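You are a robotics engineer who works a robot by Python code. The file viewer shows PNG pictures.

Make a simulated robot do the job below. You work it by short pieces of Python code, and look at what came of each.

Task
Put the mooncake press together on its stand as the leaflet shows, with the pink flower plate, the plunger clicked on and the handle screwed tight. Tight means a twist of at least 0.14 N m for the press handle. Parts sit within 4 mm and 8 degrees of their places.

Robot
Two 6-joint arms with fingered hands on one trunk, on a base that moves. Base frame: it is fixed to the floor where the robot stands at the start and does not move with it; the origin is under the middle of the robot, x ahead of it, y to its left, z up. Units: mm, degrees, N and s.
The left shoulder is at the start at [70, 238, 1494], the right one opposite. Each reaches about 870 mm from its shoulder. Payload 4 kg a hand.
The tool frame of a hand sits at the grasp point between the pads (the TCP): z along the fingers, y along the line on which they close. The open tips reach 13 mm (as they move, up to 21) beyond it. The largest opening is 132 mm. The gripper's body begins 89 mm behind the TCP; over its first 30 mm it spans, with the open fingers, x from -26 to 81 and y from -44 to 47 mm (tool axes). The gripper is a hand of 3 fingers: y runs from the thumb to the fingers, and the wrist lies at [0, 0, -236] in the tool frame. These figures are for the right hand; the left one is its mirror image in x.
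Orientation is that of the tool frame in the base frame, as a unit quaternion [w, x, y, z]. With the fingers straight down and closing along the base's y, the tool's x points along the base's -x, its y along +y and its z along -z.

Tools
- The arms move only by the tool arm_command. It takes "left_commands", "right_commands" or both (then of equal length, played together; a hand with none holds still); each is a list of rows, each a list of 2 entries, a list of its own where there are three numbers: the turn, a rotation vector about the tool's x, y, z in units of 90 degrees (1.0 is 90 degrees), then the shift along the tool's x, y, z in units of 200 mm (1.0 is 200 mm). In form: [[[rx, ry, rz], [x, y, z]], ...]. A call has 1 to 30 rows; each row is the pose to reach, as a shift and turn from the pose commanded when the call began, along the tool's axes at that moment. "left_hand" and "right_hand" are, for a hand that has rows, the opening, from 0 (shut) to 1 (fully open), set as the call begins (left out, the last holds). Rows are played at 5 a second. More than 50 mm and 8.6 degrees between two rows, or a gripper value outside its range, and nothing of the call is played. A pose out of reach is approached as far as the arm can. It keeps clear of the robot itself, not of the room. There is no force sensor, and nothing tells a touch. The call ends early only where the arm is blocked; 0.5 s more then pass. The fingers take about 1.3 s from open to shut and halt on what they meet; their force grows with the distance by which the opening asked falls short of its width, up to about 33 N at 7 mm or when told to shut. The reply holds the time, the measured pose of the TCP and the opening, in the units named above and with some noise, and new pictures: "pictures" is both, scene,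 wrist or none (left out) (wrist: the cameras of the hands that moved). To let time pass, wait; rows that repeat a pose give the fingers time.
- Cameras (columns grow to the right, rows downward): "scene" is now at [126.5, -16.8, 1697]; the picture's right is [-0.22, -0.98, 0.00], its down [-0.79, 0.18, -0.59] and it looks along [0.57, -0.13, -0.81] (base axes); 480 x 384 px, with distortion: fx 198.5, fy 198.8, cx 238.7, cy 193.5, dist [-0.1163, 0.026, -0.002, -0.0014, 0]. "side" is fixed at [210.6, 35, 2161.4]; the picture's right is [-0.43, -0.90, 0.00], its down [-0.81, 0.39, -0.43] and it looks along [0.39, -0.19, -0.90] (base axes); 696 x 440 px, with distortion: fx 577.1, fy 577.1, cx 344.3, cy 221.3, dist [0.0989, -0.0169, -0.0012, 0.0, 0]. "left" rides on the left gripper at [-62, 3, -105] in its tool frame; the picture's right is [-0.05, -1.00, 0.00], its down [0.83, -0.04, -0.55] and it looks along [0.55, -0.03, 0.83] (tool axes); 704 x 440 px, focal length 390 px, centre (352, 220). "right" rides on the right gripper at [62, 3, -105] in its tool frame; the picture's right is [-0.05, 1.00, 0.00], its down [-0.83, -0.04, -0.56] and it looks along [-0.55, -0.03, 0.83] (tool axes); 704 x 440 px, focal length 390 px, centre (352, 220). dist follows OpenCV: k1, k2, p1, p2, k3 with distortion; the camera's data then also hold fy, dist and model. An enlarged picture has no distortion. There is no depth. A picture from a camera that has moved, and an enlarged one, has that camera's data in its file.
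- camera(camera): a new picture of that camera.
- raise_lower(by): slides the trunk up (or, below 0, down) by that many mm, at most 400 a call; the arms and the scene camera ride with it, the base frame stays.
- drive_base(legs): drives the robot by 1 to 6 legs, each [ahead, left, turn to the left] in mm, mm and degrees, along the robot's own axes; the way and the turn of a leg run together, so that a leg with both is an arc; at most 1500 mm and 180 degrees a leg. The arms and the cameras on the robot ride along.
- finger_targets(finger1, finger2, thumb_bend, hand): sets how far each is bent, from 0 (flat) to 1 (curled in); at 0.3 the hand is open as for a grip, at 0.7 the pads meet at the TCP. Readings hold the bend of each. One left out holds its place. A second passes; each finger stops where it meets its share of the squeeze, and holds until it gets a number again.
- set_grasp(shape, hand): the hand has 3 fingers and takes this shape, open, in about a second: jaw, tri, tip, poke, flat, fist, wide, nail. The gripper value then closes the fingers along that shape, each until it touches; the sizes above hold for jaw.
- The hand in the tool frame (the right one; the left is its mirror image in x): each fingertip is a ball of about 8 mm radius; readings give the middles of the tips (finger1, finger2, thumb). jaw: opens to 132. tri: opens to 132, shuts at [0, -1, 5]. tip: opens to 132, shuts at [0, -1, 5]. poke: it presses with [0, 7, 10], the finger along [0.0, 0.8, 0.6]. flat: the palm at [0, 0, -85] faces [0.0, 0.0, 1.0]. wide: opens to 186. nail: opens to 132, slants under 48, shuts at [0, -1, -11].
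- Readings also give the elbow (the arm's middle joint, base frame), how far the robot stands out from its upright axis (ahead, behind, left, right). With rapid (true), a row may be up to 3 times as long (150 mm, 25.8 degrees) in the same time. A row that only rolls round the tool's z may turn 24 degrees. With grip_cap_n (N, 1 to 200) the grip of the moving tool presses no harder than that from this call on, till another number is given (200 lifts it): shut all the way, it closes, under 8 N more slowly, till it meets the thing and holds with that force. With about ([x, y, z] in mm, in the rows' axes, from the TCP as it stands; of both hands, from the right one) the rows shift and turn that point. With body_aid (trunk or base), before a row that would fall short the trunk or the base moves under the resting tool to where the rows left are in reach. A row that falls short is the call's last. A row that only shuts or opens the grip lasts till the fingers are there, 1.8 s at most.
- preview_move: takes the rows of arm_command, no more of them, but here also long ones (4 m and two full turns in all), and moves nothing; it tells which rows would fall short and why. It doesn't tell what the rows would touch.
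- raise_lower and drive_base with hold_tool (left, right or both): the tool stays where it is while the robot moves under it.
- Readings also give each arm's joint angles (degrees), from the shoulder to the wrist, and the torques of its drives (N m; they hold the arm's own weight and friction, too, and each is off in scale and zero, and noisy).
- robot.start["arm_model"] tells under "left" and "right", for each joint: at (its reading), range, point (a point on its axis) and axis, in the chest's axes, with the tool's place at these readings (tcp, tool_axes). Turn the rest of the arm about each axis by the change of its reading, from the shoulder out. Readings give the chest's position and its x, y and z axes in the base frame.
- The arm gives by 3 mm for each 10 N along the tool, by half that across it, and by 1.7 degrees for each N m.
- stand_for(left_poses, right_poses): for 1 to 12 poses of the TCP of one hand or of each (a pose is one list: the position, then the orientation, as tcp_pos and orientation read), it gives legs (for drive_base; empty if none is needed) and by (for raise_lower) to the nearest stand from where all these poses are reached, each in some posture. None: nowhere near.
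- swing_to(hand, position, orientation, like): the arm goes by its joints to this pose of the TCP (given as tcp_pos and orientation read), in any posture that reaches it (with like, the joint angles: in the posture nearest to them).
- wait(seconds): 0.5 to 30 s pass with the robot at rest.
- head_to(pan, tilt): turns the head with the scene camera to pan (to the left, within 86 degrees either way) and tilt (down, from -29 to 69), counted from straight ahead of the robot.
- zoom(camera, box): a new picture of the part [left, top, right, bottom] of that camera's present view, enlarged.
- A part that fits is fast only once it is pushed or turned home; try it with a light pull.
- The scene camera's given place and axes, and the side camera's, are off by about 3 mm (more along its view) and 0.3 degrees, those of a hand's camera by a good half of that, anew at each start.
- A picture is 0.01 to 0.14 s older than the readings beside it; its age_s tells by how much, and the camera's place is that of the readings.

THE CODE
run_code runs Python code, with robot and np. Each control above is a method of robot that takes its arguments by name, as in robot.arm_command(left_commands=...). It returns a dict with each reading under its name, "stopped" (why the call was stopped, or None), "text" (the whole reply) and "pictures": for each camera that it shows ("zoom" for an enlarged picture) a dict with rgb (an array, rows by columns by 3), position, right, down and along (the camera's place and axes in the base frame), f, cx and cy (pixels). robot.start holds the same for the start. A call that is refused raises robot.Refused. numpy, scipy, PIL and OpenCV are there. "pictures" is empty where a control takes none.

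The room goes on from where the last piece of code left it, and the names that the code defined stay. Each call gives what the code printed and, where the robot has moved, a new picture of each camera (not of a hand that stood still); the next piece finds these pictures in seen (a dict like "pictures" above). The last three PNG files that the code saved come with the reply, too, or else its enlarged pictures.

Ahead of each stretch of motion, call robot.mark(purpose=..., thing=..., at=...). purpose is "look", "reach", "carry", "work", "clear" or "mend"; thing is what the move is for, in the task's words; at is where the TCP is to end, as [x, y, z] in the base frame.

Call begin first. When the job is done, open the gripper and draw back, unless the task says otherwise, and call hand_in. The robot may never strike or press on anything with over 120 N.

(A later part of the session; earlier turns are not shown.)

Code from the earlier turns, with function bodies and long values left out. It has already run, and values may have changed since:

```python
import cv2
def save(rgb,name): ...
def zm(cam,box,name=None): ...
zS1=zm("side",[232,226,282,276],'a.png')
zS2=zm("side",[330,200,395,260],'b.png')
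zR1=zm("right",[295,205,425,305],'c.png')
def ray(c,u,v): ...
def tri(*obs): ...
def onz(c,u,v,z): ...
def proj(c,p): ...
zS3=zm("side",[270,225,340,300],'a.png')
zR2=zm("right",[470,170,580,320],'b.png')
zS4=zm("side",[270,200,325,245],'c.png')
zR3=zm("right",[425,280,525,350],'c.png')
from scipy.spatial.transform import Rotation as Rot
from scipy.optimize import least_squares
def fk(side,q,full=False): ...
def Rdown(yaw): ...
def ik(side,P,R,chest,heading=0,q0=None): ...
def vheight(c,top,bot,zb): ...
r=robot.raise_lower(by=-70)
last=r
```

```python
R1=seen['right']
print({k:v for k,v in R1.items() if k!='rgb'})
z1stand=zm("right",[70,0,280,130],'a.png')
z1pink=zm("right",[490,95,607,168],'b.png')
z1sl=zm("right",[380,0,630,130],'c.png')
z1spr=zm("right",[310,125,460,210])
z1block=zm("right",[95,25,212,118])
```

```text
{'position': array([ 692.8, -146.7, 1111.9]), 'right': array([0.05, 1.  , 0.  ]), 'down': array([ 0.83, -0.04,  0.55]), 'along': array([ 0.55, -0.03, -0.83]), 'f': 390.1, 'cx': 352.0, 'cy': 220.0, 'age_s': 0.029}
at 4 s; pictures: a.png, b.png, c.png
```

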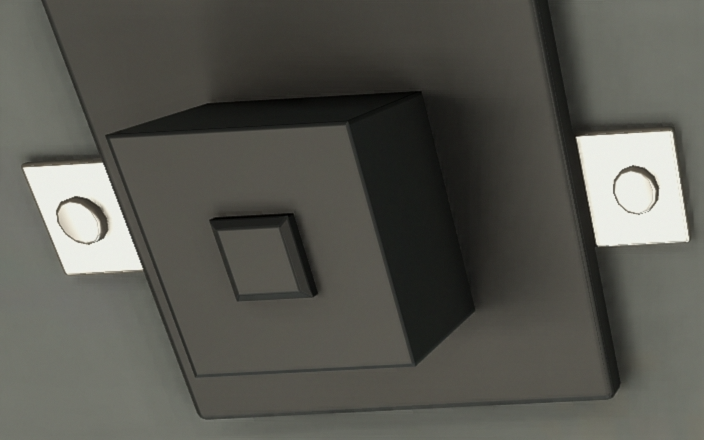

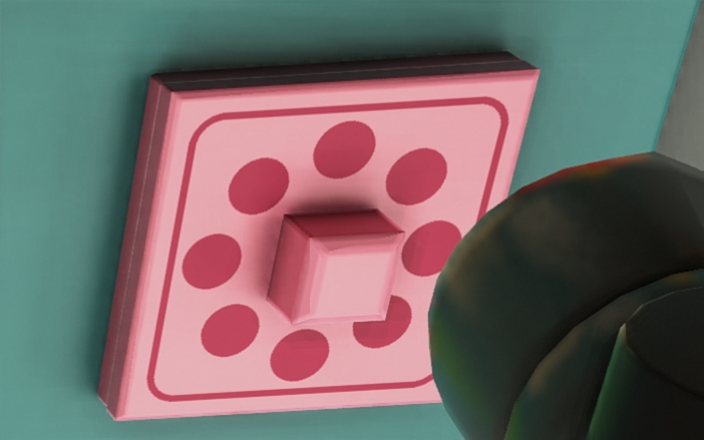

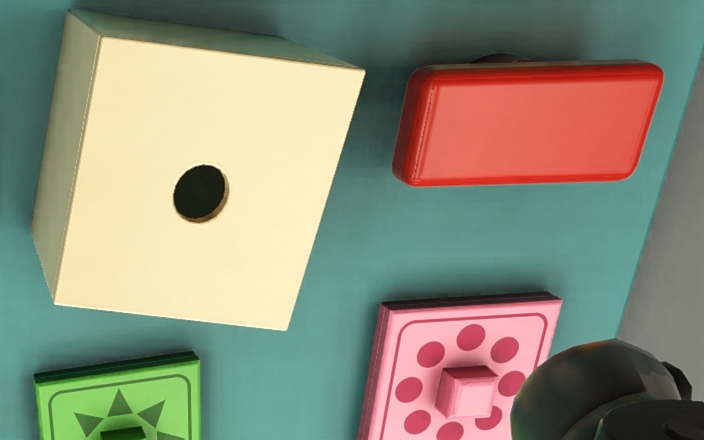

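```python
P3={'top near-right':((256,268),(107,135)),'top near-left':((434,263),(349,122)),'top far-left':((437,393),(416,365)),'top far-right':((267,400),(196,377)),
'blk base near-left':((427,167),(422,92)),'blk base near-right':((260,173),(210,103)),'screw L':((570,215),(632,190)),'screw R':((124,233),(78,221)),'boss':((349,342),(255,262)),'lugL far':((602,241),(689,241)),'lugR far':((97,260),(65,275))}
for k,(a,b) in P3.items(): print(k,*tri((zR1,*a),(z1stand,*b)))
P4={'hole':((379,341),(202,193)),'nr':((331,274),(101,37)),'fr':((286,386),(55,304)),'fl':((421,397),(287,331)),'bot nr':((281,181),(69,10)),'green nr':((231,363),(36,383))}
for k,(a,b) in P4.items(): print(k,*tri((zR2,*a),(z1sl,*b)))
for zz in (808,811): print([onz(z1pink,*uv,zz) for uv in [(171,91),(540,69),(116,421)]])
print(vheight(z1pink,(171,91),(151,75),801),vheight(z1pink,(540,69),(508,51),801),vheight(z1pink,(116,421),(99,397),801))
save(z1spr['rgb'],'a.png')
zL1=zm("left",[620,60,704,240],'b.png')
zC1=zm("scene",[225,195,305,255],'c.png')
```

```text
top near-right [ 725.76 -302.03  851.69] [0.38 0.38]
top near-left [ 725.95 -257.28  851.93] [0.6 0.6]
top far-left [ 770.52 -257.17  852.18] [0.5 0.5]
top far-right [ 770.7  -302.15  852.25] [0.57 0.57]
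blk base near-left [ 726.04 -257.1   812.26] [0.44 0.44]
blk base near-right [ 725.97 -302.06  811.89] [0.6 0.6]
screw L [ 747.71 -217.81  808.47] [0.18 0.18]
screw R [ 748.24 -341.92  807.72] [0.59 0.59]
boss [ 748.02 -279.94  856.23] [0.03 0.03]
lugL far [ 759.7  -207.88  805.59] [0.43 0.43]
lugR far [ 759.98 -351.35  805.06] [0.45 0.45]
hole [748.92 -90.77 870.51] [0.43 0.43]
nr [ 719.07 -112.45  866.66] [0.33 0.33]
fr [ 771.02 -121.05  870.06] [0.35 0.35]
fl [779.8  -68.57 869.86] [0.17 0.17]
bot nr [ 718.95 -112.33  809.53] [0.31 0.31]
green nr [ 810.95 -120.92  816.55] [1.08 1.08]
[array([797.35, -20.44, 808.  ]), array([796.87,  27.06, 808.  ]), array([844.91, -19.47, 808.  ])]
[array([796.31, -21.69, 811.  ]), array([795.84,  25.35, 811.  ]), array([843.41, -20.73, 811.  ])]
(np.float64(7.2), np.float64(1.4), array([797.43, -20.6 , 801.  ])) (np.float64(8.4), np.float64(1.9), array([796.61,  26.17, 801.  ])) (np.float64(7.7), np.float64(1.3), array([844.44, -19.65, 801.  ]))
at 4 s; pictures: a.png, b.png, c.png
```

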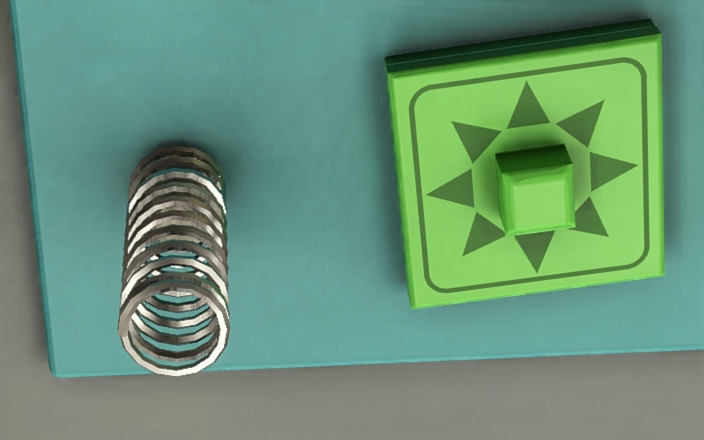

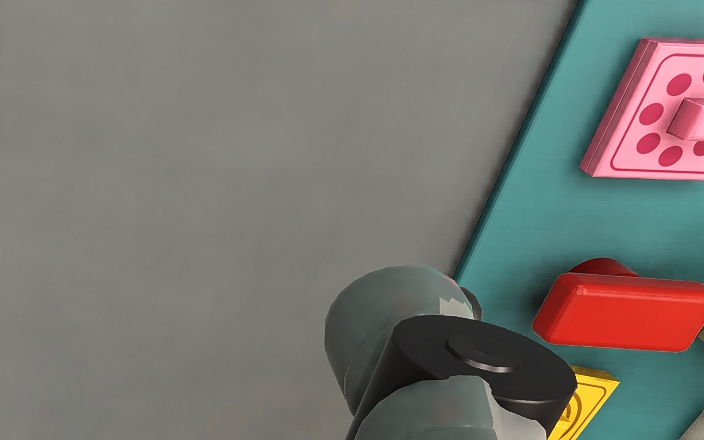

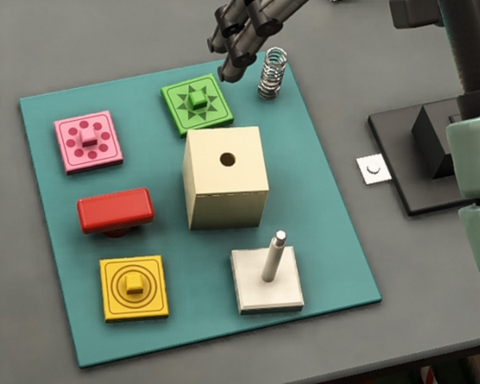

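```python
def q2R(q): return Rot.from_quat([q[1],q[2],q[3],q[0]]).as_matrix()
def yaw_of(R): 
    M=R@np.diag([-1.,1,-1]); return np.degrees(np.arctan2(M[1,0],M[0,0]))
def tilt_of(R): return np.degrees(R[:2,2])
LOG=[]
cmdP=np.array(last['right_tcp_pos'],float);cmdR=q2R(last['right_orientation'])
def rows_for(poses):
    return [[(Rot.from_matrix(cmdR.T@R).as_rotvec(degrees=True)/90).tolist(),(cmdR.T@(np.array(P)-cmdP)/200).tolist()] for P,R in poses]
def play(poses,hand=None,pictures='wrist',show=True,**kw):
    global cmdP,cmdR,last
    a=dict(right_commands=rows_for(poses),pictures=pictures,**kw)
    if hand is not None: a['right_hand']=float(hand)
    r=robot.arm_command(**a);last=r
    cmdP,cmdR=np.array(poses[-1][0],float),poses[-1][1]
    c=r['pictures'].get('right') if r.get('pictures') else None
    LOG.append(dict(cmdP=cmdP.copy(),cmdR=cmdR.copy(),P=np.array(r['right_tcp_pos']),R=q2R(r['right_orientation']),cam={k:v for k,v in c.items() if k!='rgb'} if c else None,tq=np.array(r['right_joint torques']),q=np.array(r['right_joint angles']),t=r['time']))
    if show: report(r)
    return r
def report(r):
    R=q2R(r['right_orientation'])
    print('t',r['time'],'stopped',r['stopped'],'cmd',cmdP,round(yaw_of(cmdR),2),'tcp',r['right_tcp_pos'],'yaw %.2f'%yaw_of(R),'tilt',tilt_of(R),'gap',r['right_finger_gap'])
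    print('   tips',r['right_fingertips'],'q',r['right_joint angles'],'tq',r['right_joint torques'],'chest',r['chest position'])
    if r['stopped']: print(r['text'])
def path(pts,R1=None,step=38,astep=7.5,minrows=2,corner=25,rotspan=(0,1),dyaw=None):
    # smooth path from the commanded pose through pts, corners rounded, eased in and out
    R1=cmdR if R1 is None else R1
    W=[cmdP]+[np.array(p,float) for p in pts];D=[W[0]]
    for i in range(1,len(W)-1):
        a,b,c=W[i-1],W[i],W[i+1];la,lc=np.linalg.norm(a-b),np.linalg.norm(c-b)
        p0=b+(a-b)/la*min(corner,la/2);p2=b+(c-b)/lc*min(corner,lc/2)
        D+=[(1-t)**2*p0+2*t*(1-t)*b+t*t*p2 for t in np.linspace(0,1,12)]
    D.append(W[-1]);D=np.array(D);s=np.r_[0,np.cumsum(np.linalg.norm(np.diff(D,axis=0),axis=1)+1e-9)]
    rv=Rot.from_matrix(R1@cmdR.T).as_rotvec()
    for n in range(minrows,31):
        t=np.arange(1,n+1)/n;u=0.25*t+0.75*(0.5-0.5*np.cos(np.pi*t))
        Ps=np.array([np.interp(u*s[-1],s,D[:,k]) for k in range(3)]).T
        w=np.clip((u-rotspan[0])/(rotspan[1]-rotspan[0]),0,1)
        if np.max(np.diff(np.r_[0,u]))*s[-1]<=step and np.max(np.diff(np.r_[0,w]))*np.degrees(np.linalg.norm(rv))<=astep: break
    return [(Ps[i],Rot.from_rotvec(rv*w[i]).as_matrix()@cmdR) for i in range(n)]
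ps=path([[805,-30,935],[817.5,0,868]],Rdown(0.8),corner=60)
print(robot.preview_move(right_commands=rows_for(ps))['text'])
r=play(ps,hand=0.52)
R2=r['pictures']['right'];print(R2['position'])
z2pink=zm("right",[270,20,470,200],'a.png')
```

```text
every row is in reach
right fingertips at the last pose, as now bent (base frame): [[804.0, 74.0, 862.0], [828.0, 74.0, 862.0], [818.0, -75.0, 863.0]]
t 6.4 stopped None cmd [817.5   0.  868. ] 0.8 tcp [817.8, 1.1, 868.1] yaw 1.03 tilt [0. 0.] gap 68.0
   tips [[12.1, 42.8, 5.4], [-12.5, 41.9, 5.9], [-0.1, -43.2, 3.8]] q [32.4, -11.9, 0.0, 49.5, -10.3, -82.5, -83.2] tq [14.23, -3.33, -0.08, 4.53, -0.01, 0.0, -0.08] chest [249.3, 125.0, 1424.7]
[755.7   2.  973.2]
at 6 s; pictures: scene, right, side, a.png
```

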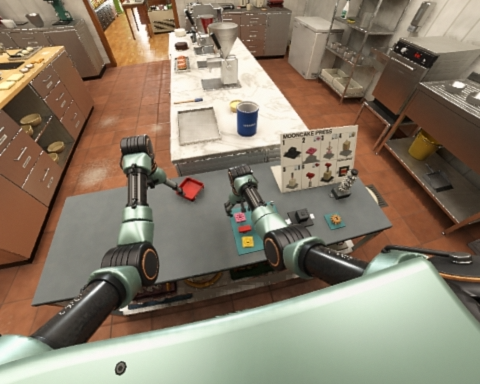

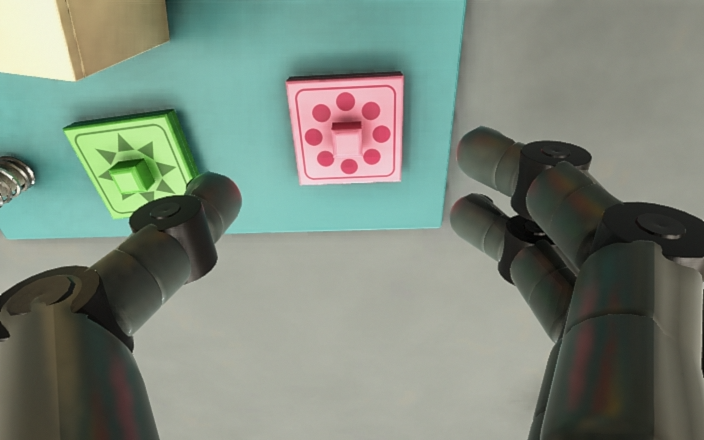

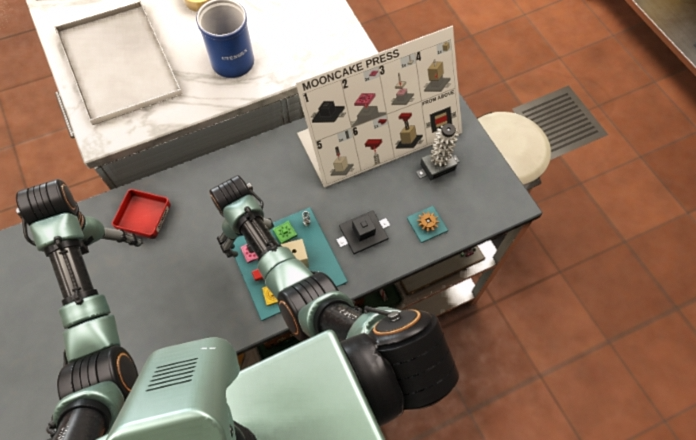

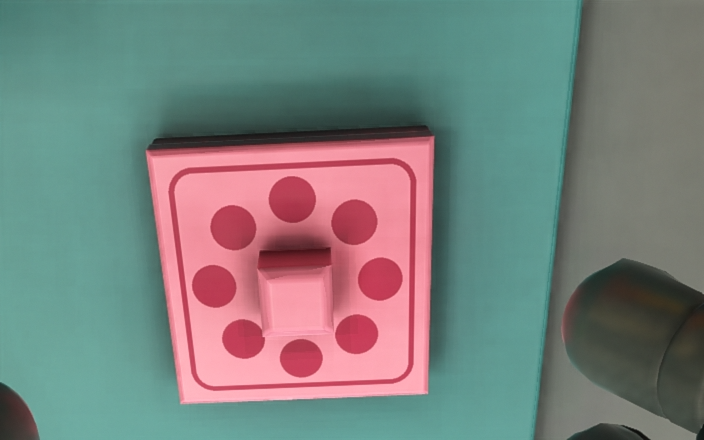

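```python
def dots(z,pts,rad=45):
    im=z['rgb'].astype(float);out=[]
    for (u,v) in pts:
        u=int(u);v=int(v);x0,y0=max(u-rad,0),max(v-rad,0)
        w=im[y0:v+rad,x0:u+rad,1];c=np.median(im[v-3:v+4,u-3:u+4,1]);bg=np.percentile(w,75)
        m=(w<(c+bg)/2).astype(np.uint8);n,lab,st,ce=cv2.connectedComponentsWithStats(m)
        k=lab[v-y0,u-x0];out.append(ce[k]+[x0,y0])
    return np.array(out)
d1=dots(z1pink,[(344,149),(259,186),(212,261),(230,330),(299,355),(416,176)])
d2=dots(z2pink,[(292,199),(233,227),(214,286),(242,339),(301,358),(354,222)],35)
pp=np.array([tri((z1pink,*a),(z2pink,*b))[0] for a,b in zip(d1,d2)]);print(pp,[tri((z1pink,*a),(z2pink,*b))[1][0].round(2) for a,b in zip(d1,d2)])
print('centre',(pp[0]+pp[4])/2,(pp[3]+pp[5])/2)
for a,b in [((171,91),(146,150)),((540,69),(435,136)),((116,421),(180,404)),((151,75),(153,138)),((508,51),(428,126))]: print(tri((z1pink,*a),(z2pink,*b)))
zt=pp[:,2].mean()
cs=np.array([onz(z2pink,*uv,zt-.3) for uv in [(146,150),(435,136),(428,394),(180,404)]]);print(cs,cs.mean(0))
zf=zm("right",[430,110,560,270],'a.png');zf2=zm("right",[140,160,260,260],'b.png')
Rm=q2R(last['right_orientation']);Pm=np.array(last['right_tcp_pos'])
for zz,nm in ((zf,'a.png'),(zf2,'b.png')):
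    im=zz['rgb'].copy()
    for t in last['right_fingertips']:
        p=Pm+Rm@t;uv=proj(zz,p);rad=8*zz['f']/((p-zz['position'])@zz['along'])
        cv2.circle(im,tuple(int(x) for x in uv),int(rad),(255,255,0),1)
    save(im,nm)
```

```text
[[801.54  -2.59 821.22]
 [805.65 -12.2  823.39]
 [815.82 -16.37 820.93]
 [825.65 -11.98 820.64]
 [829.55  -2.23 821.2 ]
 [805.42   7.21 821.58]] [np.float64(0.01), np.float64(0.56), np.float64(0.06), np.float64(0.25), np.float64(0.15), np.float64(0.0)]
centre [815.54  -2.41 821.21] [815.54  -2.39 821.11]
(array([793.54, -25.17, 819.37]), array([0.1, 0.1]))
(array([792.66,  19.89, 820.54]), array([0.08, 0.08]))
(array([838.63, -24.62, 820.2 ]), array([0.16, 0.16]))
(array([793.63, -25.1 , 812.11]), array([0.06, 0.06]))
(array([792.87,  19.63, 812.73]), array([0.17, 0.17]))
[[793.19 -24.87 821.19]
 [792.58  19.8  821.19]
 [837.31  20.33 821.19]
 [837.91 -24.44 821.19]] [815.25  -2.3  821.19]
at 6 s; pictures: a.png, b.png
```

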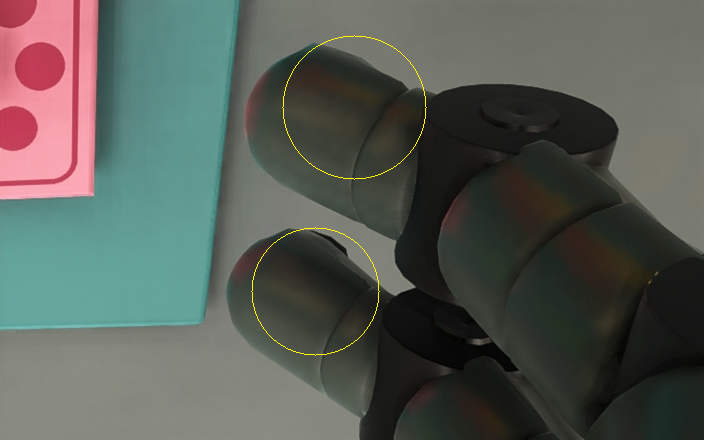

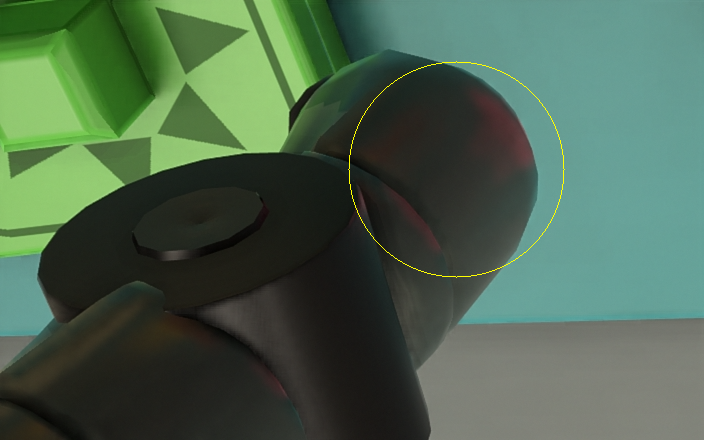

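```python
z2green=zm("right",[0,0,240,245],'a.png')
z2mat=zm("right",[390,190,490,260],'b.png')
zL2=zm("left",[610,10,704,150],'c.png')
print(z2green['f'],z2mat['f'],zL2['f'])
```

```text
700.5 2451.8 1225.9
at 6 s; pictures: a.png, b.png, c.png
```

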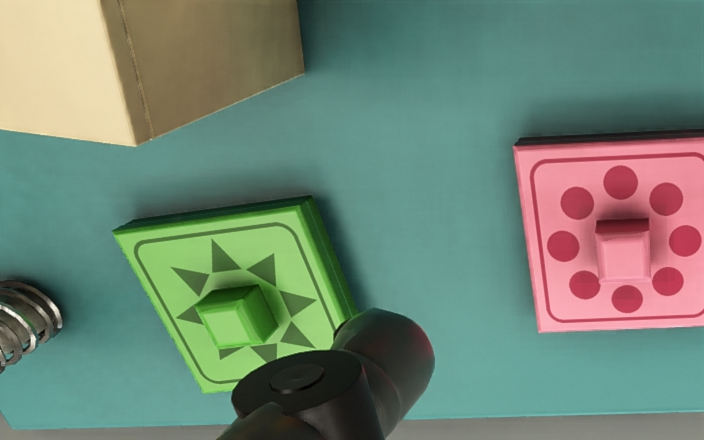

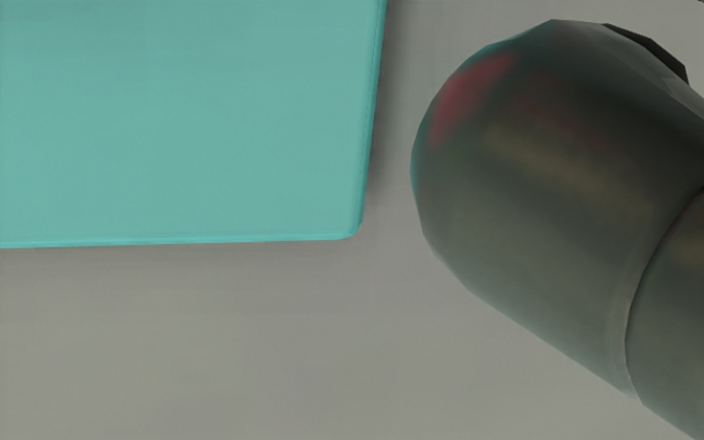

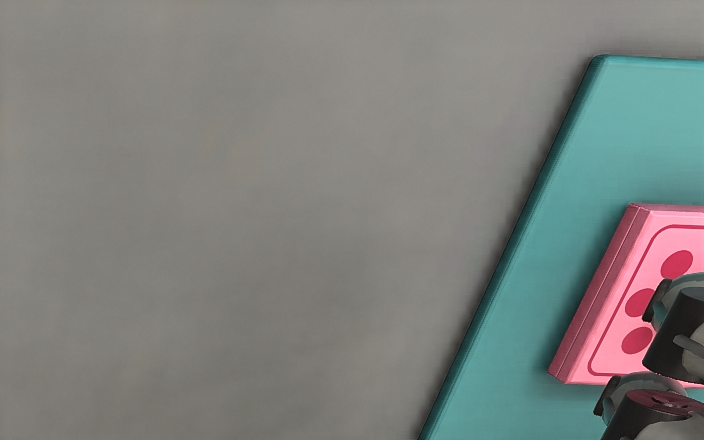

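```python
zS5=zm("side",[225,195,360,325],'a.png')
zC2=zm("scene",[222,195,320,258],'b.png')
save(cv2.resize(R1['rgb'][0:220,280:640],None,fx=3,fy=3,interpolation=cv2.INTER_CUBIC),'c.png')
```

```text
at 6 s; pictures: a.png, b.png, c.png
```

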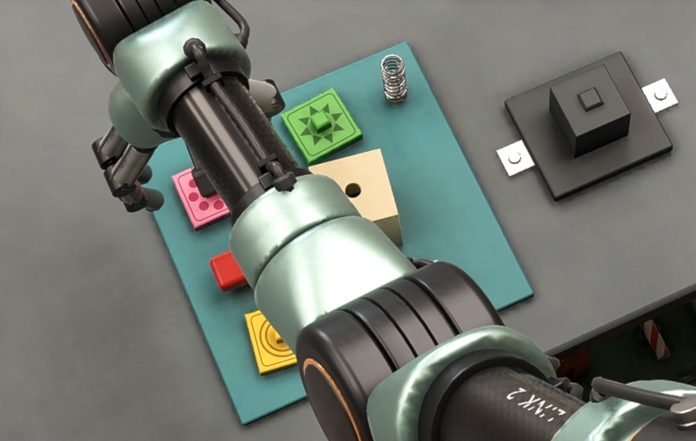

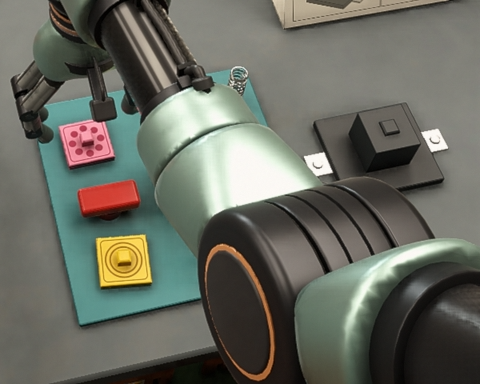

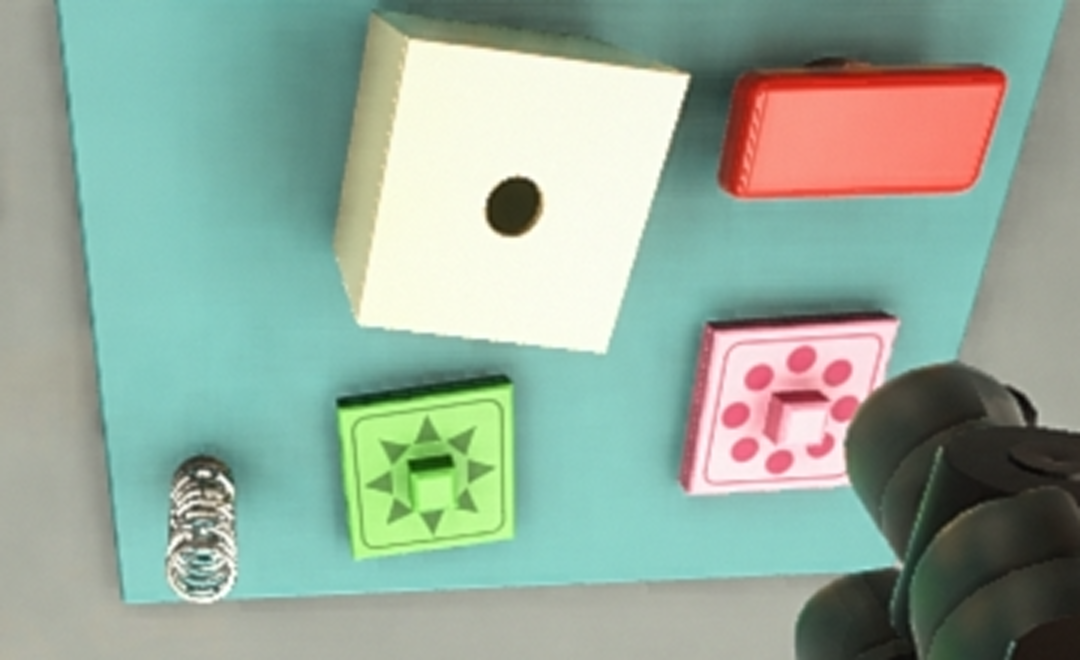

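```python
OBS=[] # (picture, camera, view id, object, corner, uv)
def add(z,cam,view,obj,**kw):
    for k,uv in kw.items(): OBS.append((z,cam,view,obj,k,np.array(uv,float)))
add(zS2,'side','S','block',tfl=(272,152),tfr=(390,103),tnr=(447,208),tnl=(330,258),bnl=(327,304),bnr=(442,256))
add(zR1,'right','R0','block',tnr=(256,268),tnl=(434,263),tfl=(437,393),tfr=(267,400),bnl=(427,167),bnr=(260,173))
add(z1stand,'right','R1','block',tnr=(107,135),tnl=(349,122),tfl=(416,365),tfr=(196,377),bnl=(422,92),bnr=(210,103),bfl=(476,309))
add(zC2,'scene','C2','block',tfl=(357,113),tfr=(403,105),tnr=(420,143),tnl=(372,151))
add(zC2,'scene','C2','pink',tfl=(59,125),tfr=(105,119),tnr=(114,156),tnl=(69,163))
add(zS1,'side','S','pink',tfl=(203,184),tfr=(351,121),tnr=(413,253),tnl=(263,318))
add(z1pink,'right','R1','pink',tnr=(171,91),tnl=(540,69),tfr=(116,421),bnr=(151,75),bnl=(508,51),bfr=(99,397))
add(z2pink,'right','R2','pink',tnr=(146,150),tnl=(435,136),tfl=(428,394),tfr=(180,404),bnr=(153,138),bnl=(428,126))
add(zL2,'left','L2','pink',bfl=(629,204),bnl=(548,371),tnl=(565,383))
add(zC1,'scene','C1','pink',tfl=(54,120),tfr=(113,109),tnr=(123,157),tnl=(66,168))
add(zS4,'side','S','green',tfl=(106,286),tfr=(259,204),tnr=(344,340),tnl=(190,420))
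add(zR3,'right','R0','green',tnr=(413,85),bnr=(404,58),tfr=(408,240),tfl=(627,219))
add(z1spr,'right','R1','green',tnr=(386,72),tnl=(662,33),tfl=(665,275),tfr=(411,308),bnr=(386,57),bnl=(651,19))
add(z2green,'right','R2','green',tnr=(112,231),tnl=(300,205),tfr=(203,392),bnl=(312,196))
add(zS3,'side','S','sleeve',tnr=(363,194),tfr=(331,81),tfl=(207,111),tnl=(236,228),bnr=(370,247),bnl=(249,279))
add(zR2,'right','R0','sleeve',tnr=(333,278),bnr=(281,181),tfr=(286,386),tfl=(421,397),bfr=(241,279))
add(z1sl,'right','R1','sleeve',tnr=(101,37),tfr=(55,304),tfl=(287,331),tnl=(366,70),bnr=(69,10),bfr=(32,236))
add(z2green,'right','R2','sleeve',tfl=(136,146),bfl=(305,72))
add(zC1,'scene','C1','sleeve',tfl=(187,128),tfr=(258,127),tnr=(268,191),tnl=(188,194),bnl=(190,229),bnr=(260,227))
add(zS3,'side','S','plunger',tnr=(460,375),tnl=(354,402),tfr=(431,274),tfl=(325,302))
add(zR2,'right','R0','plunger',tnr=(290,37),tnl=(418,47),tfr=(255,145),bnr=(284,24),bfr=(248,127))
add(zC1,'scene','C1','plunger',tfl=(231,249),tfr=(293,248),tnr=(304,304),tnl=(239,305))
add(zS4,'side','S','mat',fr=(472,71));add(zR3,'right','R0','mat',fr=(75,270));add(z1spr,'right','R1','mat',fr=(52,377));add(z2green,'right','R2','mat',fr=(13,429))
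add(z2mat,'right','R2','mat',fl=(358,238));add(zL2,'left','L2','mat',fl=(596,55));add(zS1,'side','S','mat',fl=(95,134))
add(zS3,'side','S','mat',nr=(597,333));add(zR2,'right','R0','mat',nr=(112,13))
PAR=dict(zmat=808,block_x=748,block_y=-280,block_a=0,block_w=45,block_z=812,block_h=40,pink_x=816,pink_y=-1,pink_a=1,green_x=833,green_y=-97,green_a=5,pw=45,pt=7.3,
 sleeve_x=749,sleeve_y=-90,sleeve_a=-9,sleeve_w=53,sleeve_h=60,plunger_x=676,plunger_y=-100,plunger_a=-8,plunger_w=45,plunger_h=9,
 matfr_x=860,matfr_y=-180,matfl_x=860,matfl_y=45,matnr_x=646,matnr_y=-182)
def corner(p,obj,k):
    if obj=='mat': return np.array([p['mat'+k+'_x'],p['mat'+k+'_y'],p['zmat']-.5])
    w=p['pw'] if obj in('pink','green') else p[obj+'_w'];h=p['pt'] if obj in('pink','green') else p[obj+'_h'];z0=p.get(obj+'_z',p['zmat'])
    a=np.radians(p[obj+'_a']);sx=1 if k[1]=='f' else -1;sy=1 if k[2]=='l' else -1
    return np.array([p[obj+'_x']+w/2*(sx*np.cos(a)-sy*np.sin(a)),p[obj+'_y']+w/2*(sx*np.sin(a)+sy*np.cos(a)),z0+(h if k[0]=='t' else 0)])
def fixcam(c,e):
    A=np.array([c['right'],c['down'],c['along']]).T;A=Rot.from_matrix(A).as_matrix()
    d=dict(c);d['position']=np.array(c['position'])+A@e[:3];B=A@Rot.from_rotvec(np.radians(e[3:])).as_matrix()
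    d['right'],d['down'],d['along']=B.T;return d
SIG={'right':[1.7,1.7,2.5,.17,.17,.17],'left':[1.7,1.7,2.5,.17,.17,.17],'side':[3,3,6,.3,.3,.3],'scene':[3,3,6,.3,.3,.3]}
def ba(vs=(.5,.08)):
    names=list(PAR);cams=list(SIG);views=sorted({o[2] for o in OBS if o[2]!='S'})
    def un(x):
        p=dict(zip(names,x));i=len(names);ce={c:x[i+6*j:i+6*j+6] for j,c in enumerate(cams)};i+=6*len(cams)
        ve={v:x[i+6*j:i+6*j+6] for j,v in enumerate(views)};ve['S']=np.zeros(6);return p,ce,ve
    def f(x):
        p,ce,ve=un(x);res=[];cache={}
        for z,cam,view,obj,k,uv in OBS:
            if id(z) not in cache: cache[id(z)]=fixcam(z,ce[cam]+ve[view])
            c=cache[id(z)];P=corner(p,obj,k);d=(P-c['position'])@c['along']
            res.append((proj(c,P)-uv)/np.hypot(1.0,(.6 if obj=='mat' else .2)*c['f']/d))
        res+=[ce[c]/SIG[c] for c in cams]+[ve[v]/np.repeat(vs,3) for v in views]
        return np.concatenate(res)
    x0=np.r_[[PAR[n] for n in names],np.zeros(6*(len(cams)+len(views)))]
    s=least_squares(f,x0,loss='soft_l1',f_scale=2);p,ce,ve=un(s.x)
    sd=np.sqrt(np.diag(np.linalg.inv(s.jac.T@s.jac)))
    print('cost',s.cost,len(s.fun));print({n:(round(p[n],2),round(sd[i],2)) for i,n in enumerate(names)}.__repr__().replace('np.float64',''))
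    for c in cams: print(c,ce[c])
    for v in views: print(v,ve[v])
    rr=s.fun[:2*len(OBS)].reshape(-1,2)
    for o,e in zip(OBS,rr):
        if np.linalg.norm(e)>3: print('outlier',o[2:5],e)
    return p,ce,ve
BP,CE,VE=ba()
```

```text
cost 97.91326235948219 290
{'zmat': ((806.89), (1.9)), 'block_x': ((748.04), (1.57)), 'block_y': ((-278.98), (1.67)), 'block_a': ((-0.15), (0.18)), 'block_w': ((44.7), (0.14)), 'block_z': ((811.07), (1.91)), 'block_h': ((39.69), (0.34)), 'pink_x': ((817.44), (1.5)), 'pink_y': ((-0.69), (1.6)), 'pink_a': ((0.74), (0.17)), 'green_x': ((831.2), (1.52)), 'green_y': ((-94.9), (1.63)), 'green_a': ((5.69), (0.17)), 'pw': ((45.78), (0.12)), 'pt': ((7.72), (0.2)), 'sleeve_x': ((749.47), (1.48)), 'sleeve_y': ((-90.12), (1.59)), 'sleeve_a': ((-9.37), (0.18)), 'sleeve_w': ((53.08), (0.16)), 'sleeve_h': ((60.85), (0.34)), 'plunger_x': ((674.38), (1.49)), 'plunger_y': ((-102.9), (1.6)), 'plunger_a': ((-8.79), (0.33)), 'plunger_w': ((45.79), (0.24)), 'plunger_h': ((10.87), (0.6)), 'matfr_x': ((872.29), (1.63)), 'matfr_y': ((-183.44), (1.72)), 'matfl_x': ((872.57), (1.6)), 'matfl_y': ((45.67), (1.69)), 'matnr_x': ((642.46), (1.62)), 'matnr_y': ((-183.72), (1.74))}
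right [ 1.89 -0.17  2.    0.13 -0.16 -0.04]
left [ 0.84  0.25 -1.51  0.07  0.    0.11]
side [ 0.44  1.06 -1.1   0.17  0.06 -0.17]
scene [ 2.88 -0.36 -2.16  0.09 -0.11 -0.23]
C1 [ 0.05 -0.02  0.05  0.   -0.02 -0.03]
C2 [ 0.03  0.01 -0.07  0.    0.01  0.02]
L2 [ 0.07  0.02 -0.06  0.01  0.    0.02]
R0 [0.32 0.21 0.09 0.01 0.01 0.02]
R1 [-0.66  0.07 -0.24  0.01 -0.04 -0.02]
R2 [ 0.42 -0.3   0.22  0.   -0.   -0.01]
outlier ('C2', 'block', 'tnl') [3.48 1.83]
outlier ('C2', 'pink', 'tfr') [-1.55 -3.11]
outlier ('C1', 'pink', 'tfr') [-3.46 -0.05]
outlier ('C1', 'sleeve', 'tnl') [ 7.39 -0.87]
outlier ('C1', 'plunger', 'tnl') [1.05 2.98]
outlier ('L2', 'mat', 'fl') [3.14 1.58]
at 6 s; pictures: none, as the robot has not moved
```

```python
r=play(path([[817.4,-0.6,820.5]],Rdown(0.6),step=16),hand=0.44)
R3=r['pictures']['right'];print(R3['position'])
z3pink=zm("right",[190,100,520,310],'a.png')
zL3=zm("left",[620,50,704,170],'b.png')
```

```text
t 7.8 stopped None cmd [817.4  -0.6 820.5] 0.6 tcp [819.1, 0.7, 819.1] yaw 0.46 tilt [-0.12  0.11] gap 57.6
   tips [[11.8, 36.2, 4.4], [-12.6, 36.3, 5.1], [0.5, -38.2, 3.6]] q [40.2, -10.5, 0.0, 27.1, -8.5, -67.9, -80.5] tq [12.96, -2.06, 0.13, 3.67, -0.02, 0.48, 0.09] chest [248.5, 126.1, 1424.5]
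[757.7   2.2 924.8]
at 8 s; pictures: scene, right, side, a.png, b.png
```

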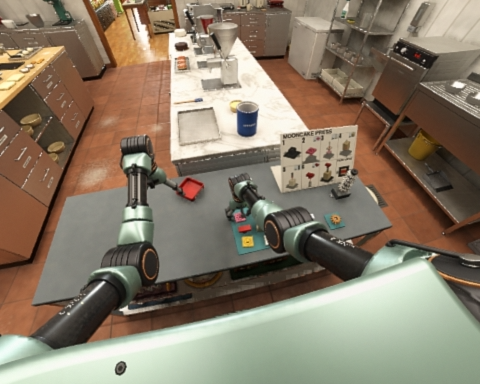

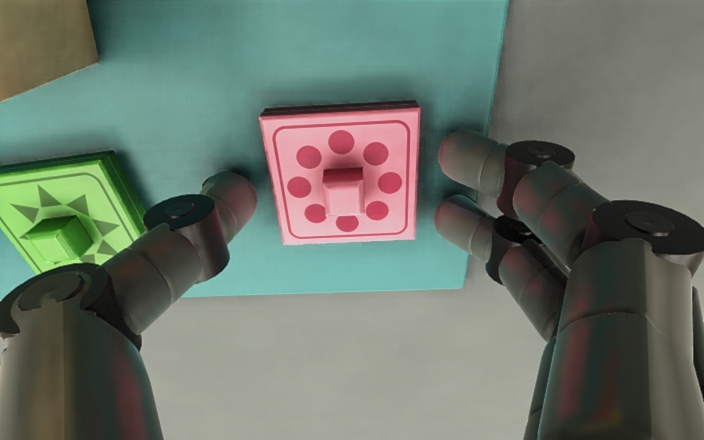

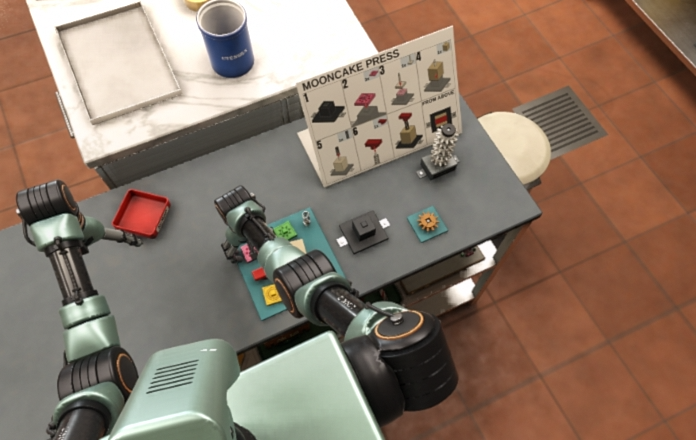

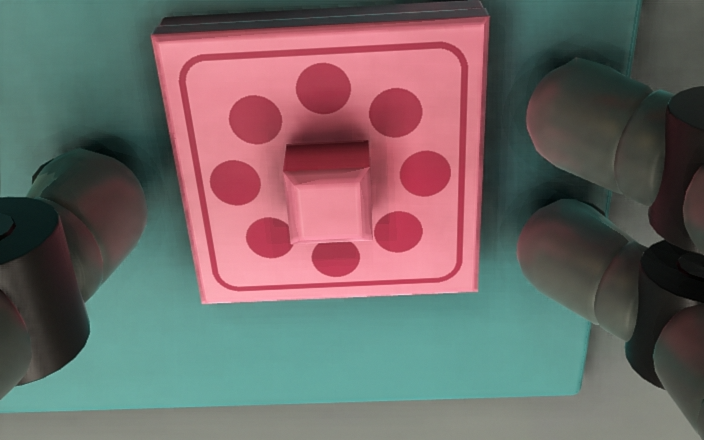

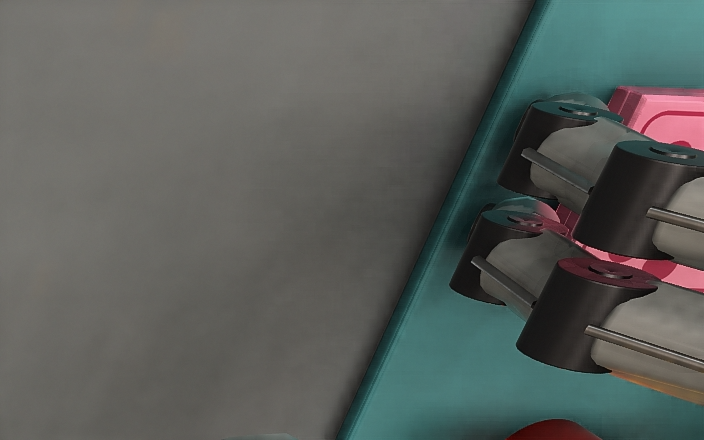

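```python
r=play([(cmdP,cmdR)],hand=0,grip_cap_n=12)
R4=r['pictures']['right'];print(R4['position'],r['right_bend'])
z4pink=zm("right",[190,80,520,290],'a.png')
```

```text
t 8.5 stopped None cmd [817.4  -0.6 820.5] 0.6 tcp [821.9, 0.7, 820.1] yaw 0.34 tilt [-0.    0.23] gap 45.4
   tips [[12.0, 32.0, 5.2], [-12.4, 31.4, 5.4], [0.2, -30.7, 3.7]] q [39.9, -10.5, 0.0, 27.9, -8.4, -68.3, -80.5] tq [11.98, -2.03, 0.37, 2.88, -0.41, -0.06, 0.0] chest [247.7, 123.9, 1424.3]
[759.5   3.  925.5] [0.56, 0.56, 0.56]
at 8 s; pictures: scene, right, side, a.png
```

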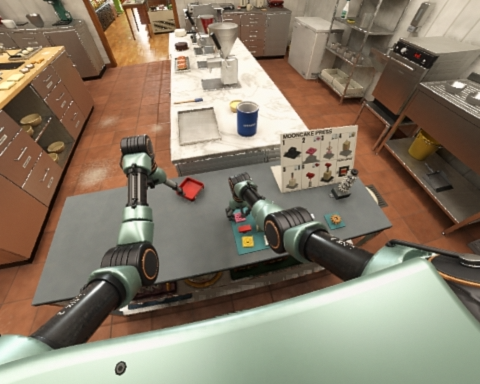

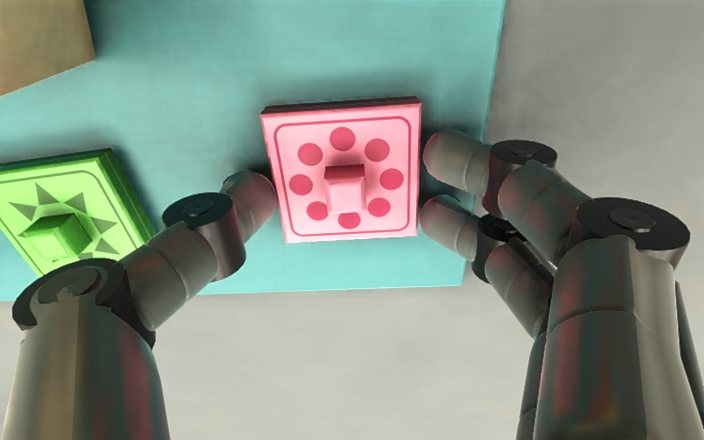

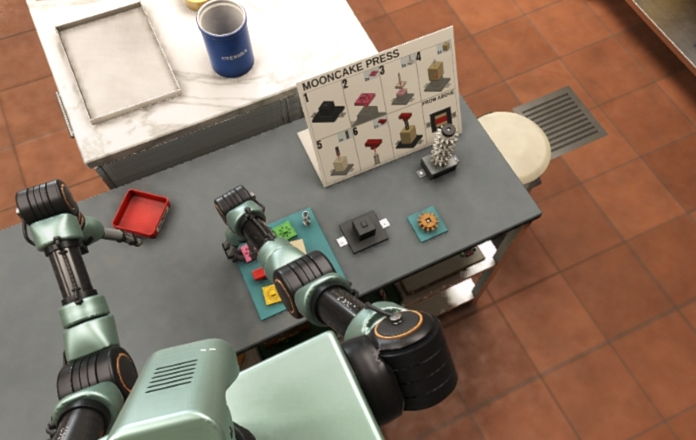

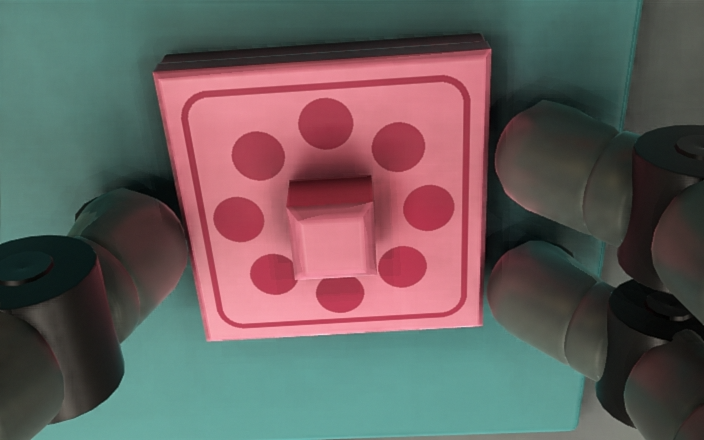

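```python
robot.mark(purpose="carry",thing="pink flower plate",at=[748,-279,864])
r=play(path([[817.4,-0.6,850]],step=9))
R5=r['pictures']['right'];print(R5['position'],r['right_bend'])
z5pink=zm("right",[190,80,520,290],'a.png')
```

```text
t 10.7 stopped None cmd [817.4  -0.6 850. ] 0.6 tcp [817.2, -0.8, 847.5] yaw 0.34 tilt [-0.11 -0.11] gap 0.0
   tips [[12.3, 6.2, 4.7], [-12.7, 6.0, 4.9], [0.4, -4.4, 4.1]] q [34.0, -11.3, 0.0, 43.4, -9.6, -78.1, -82.1] tq [14.48, -3.92, 0.23, 4.92, -0.02, -0.02, 0.04] chest [248.7, 124.6, 1423.8]
[754.1   1.5 953.3] [0.71, 0.71, 0.7]
at 11 s; pictures: scene, right, side, a.png
```

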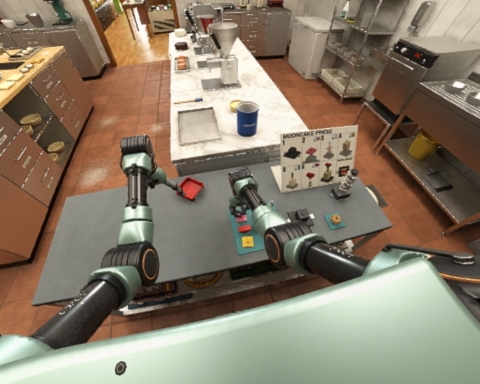

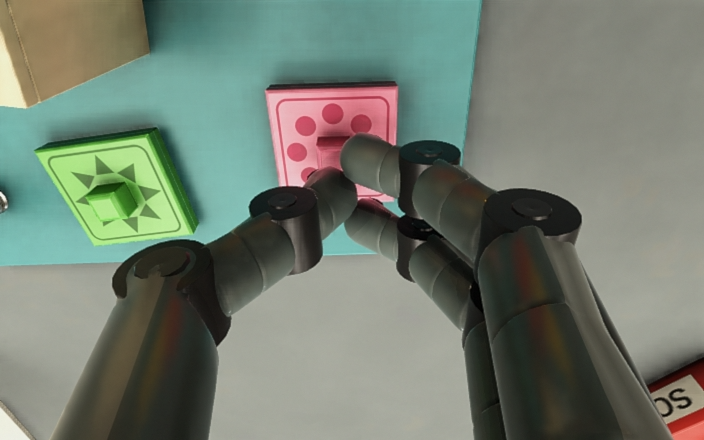

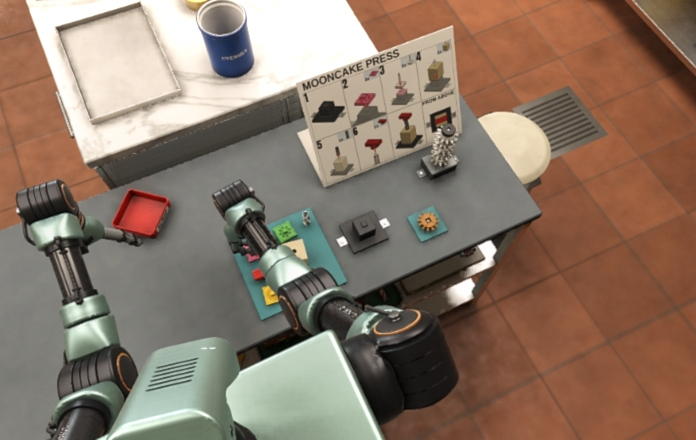

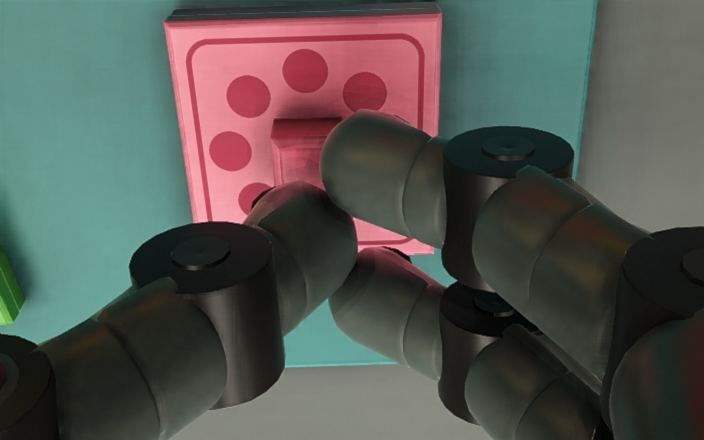

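```python
def fitbox(obs,w,h,p0,ce=None,free_tilt=False):
    # obs: list of (picture,{corner:uv}); returns x,y,z(bottom),yaw of an upright box
    def f(x):
        res=[]
        Rb=Rot.from_euler('z',x[3],degrees=True).as_matrix()
        if free_tilt: Rb=Rot.from_rotvec(np.radians([x[4],x[5],0])).as_matrix()@Rb
        for z,d in obs:
            c=fixcam(z,CE['right'] if ce is None else ce)
            for k,uv in d.items():
                P=x[:3]+Rb@np.array([w/2*(1 if k[1]=='f' else -1),w/2*(1 if k[2]=='l' else -1),h if k[0]=='t' else 0])
                res.append(proj(c,P)-uv)
        return np.concatenate(res)
    s=least_squares(f,np.r_[p0,[0,0] if free_tilt else []]);return s.x,np.sqrt(np.mean(s.fun**2)).round(2)
o2=dict(tnr=(146,150),tnl=(435,136),tfl=(428,394),tfr=(180,404),bnr=(153,138),bnl=(428,126))
o3=dict(tnr=(151,35),tnl=(490,16),tfl=(479,292),tfr=(202,304),bnr=(162,17),bnl=(480,0))
o4=dict(tnr=(153,72),tnl=(492,49),tfl=(483,325),tfr=(206,341),bnr=(164,54),bnl=(482,33))
o5=dict(tnr=(164,21),tnl=(442,13),tfl=(434,253),bnr=(174,9),bnl=(435,3))
for z,o,L in ((z2pink,o2,LOG[0]),(z3pink,o3,LOG[1]),(z4pink,o4,LOG[2]),(z5pink,o5,LOG[3])):
    x,e=fitbox([(z,o)],45.8,7.5,[817,0,807,0]);print(x,e,'tcp',L['P'],'cam',z['position'],'tcp-plate',L['P']-x[:3])
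ims=[]
tipsR4=[[12.0,32.0,5.2],[-12.4,31.4,5.4],[0.2,-30.7,3.7]]
c=fixcam(z4pink,CE['right']);im=cv2.resize(z4pink['rgb'],None,fx=1.5,fy=1.5,interpolation=cv2.INTER_CUBIC)
im=(255*(im/255.)**.6).astype(np.uint8)
Pm=z4pink['position']-LOG[2]['R']@np.array([62,2.5,-105.3])
for t in tipsR4:
    p=Pm+LOG[2]['R']@t;uv=proj(c,p)*1.5;rad=1.5*8*c['f']/((p-c['position'])@c['along'])
    cv2.circle(im,tuple(int(x) for x in uv),int(rad),(255,255,0),1)
save(im,'a.png')
z=zm("right",[280,120,440,260]);save((255*(z['rgb']/255.)**.55).astype(np.uint8),'b.png')
z=zm("left",[620,50,704,170],'c.png')
```

```text
[817.49  -1.08 807.73   0.67] 0.61 tcp [817.8   1.1 868.1] cam [755.7   2.  973.2] tcp-plate [ 0.31  2.18 60.37]
[816.94  -0.8  806.8    0.64] 0.69 tcp [819.1   0.7 819.1] cam [757.7   2.2 924.8] tcp-plate [ 2.16  1.5  12.3 ]
[818.3    0.55 807.04   1.08] 0.66 tcp [821.9   0.7 820.1] cam [759.5   3.  925.5] tcp-plate [ 3.6   0.15 13.06]
[814.11  -6.51 806.06  -0.86] 0.99 tcp [817.2  -0.8 847.5] cam [754.1   1.5 953.3] tcp-plate [ 3.09  5.71 41.44]
at 11 s; pictures: a.png, b.png, c.png
```

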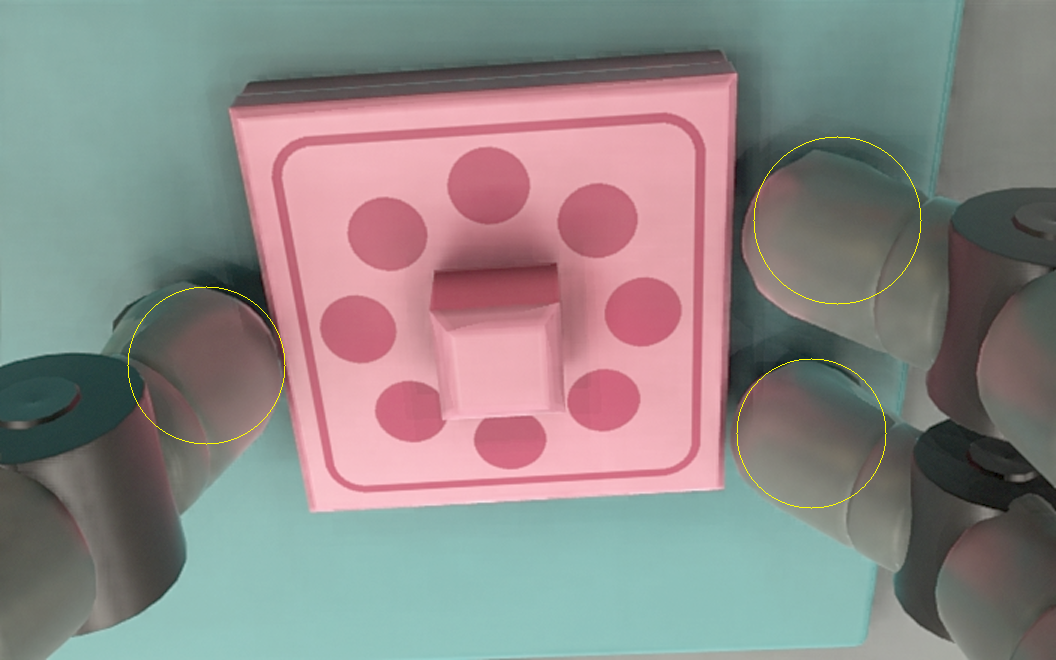

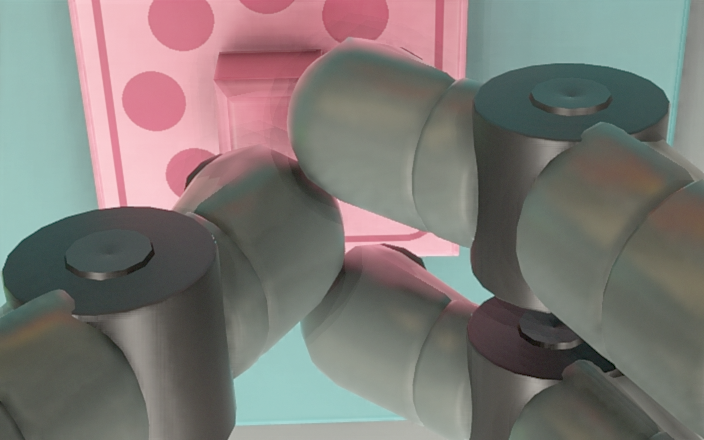

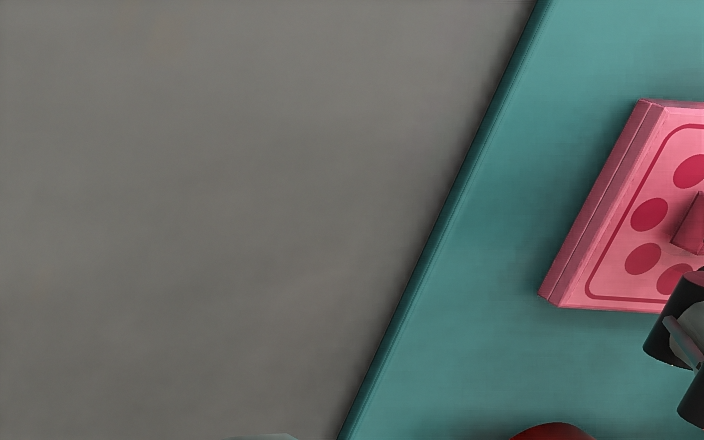

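```python
robot.mark(purpose="mend",thing="pink flower plate",at=[814.5,-6,820])
r=robot.set_grasp(shape="nail",hand="right");report(r)
r=play(path([[814.8,-6,846]],Rdown(-0.5)),hand=0.18)
R6=r['pictures']['right'];print(R6['position'],r['right_bend'])
z=zm("right",[220,90,500,300]);save((255*(z['rgb']/255.)**.6).astype(np.uint8),'a.png')
z=zm("left",[600,50,704,190],'b.png')
z=zm("scene",[215,185,275,235],'c.png')
```

```text
t 11.6 stopped None cmd [817.4  -0.6 850. ] 0.6 tcp [817.5, -0.7, 847.6] yaw 0.34 tilt [-0.11 -0.11] gap 122.1
   tips [[12.3, 66.5, 7.5], [-12.3, 67.1, 6.8], [0.0, -69.0, 5.5]] q [34.1, -11.3, 0.0, 43.4, -9.6, -78.1, -82.1] tq [14.46, -3.37, -0.27, 5.44, 0.01, -0.04, -0.05] chest [248.9, 124.6, 1423.8]
t 12.7 stopped None cmd [814.8  -6.  846. ] -0.5 tcp [814.5, -6.3, 844.5] yaw -0.57 tilt [-0.12 -0.11] gap 81.8
   tips [[12.1, 43.0, 3.2], [-11.9, 42.5, 3.4], [-0.3, -53.1, 4.8]] q [33.2, -10.8, 0.0, 44.1, -9.4, -78.0, -81.5] tq [14.78, -4.21, -0.13, 5.01, -0.1, 0.04, 0.01] chest [248.8, 124.7, 1423.8]
[752.1  -1.3 949.6] [0.49, 0.49, 0.41]
at 14 s; pictures: scene, right, side, a.png, b.png, c.png
```

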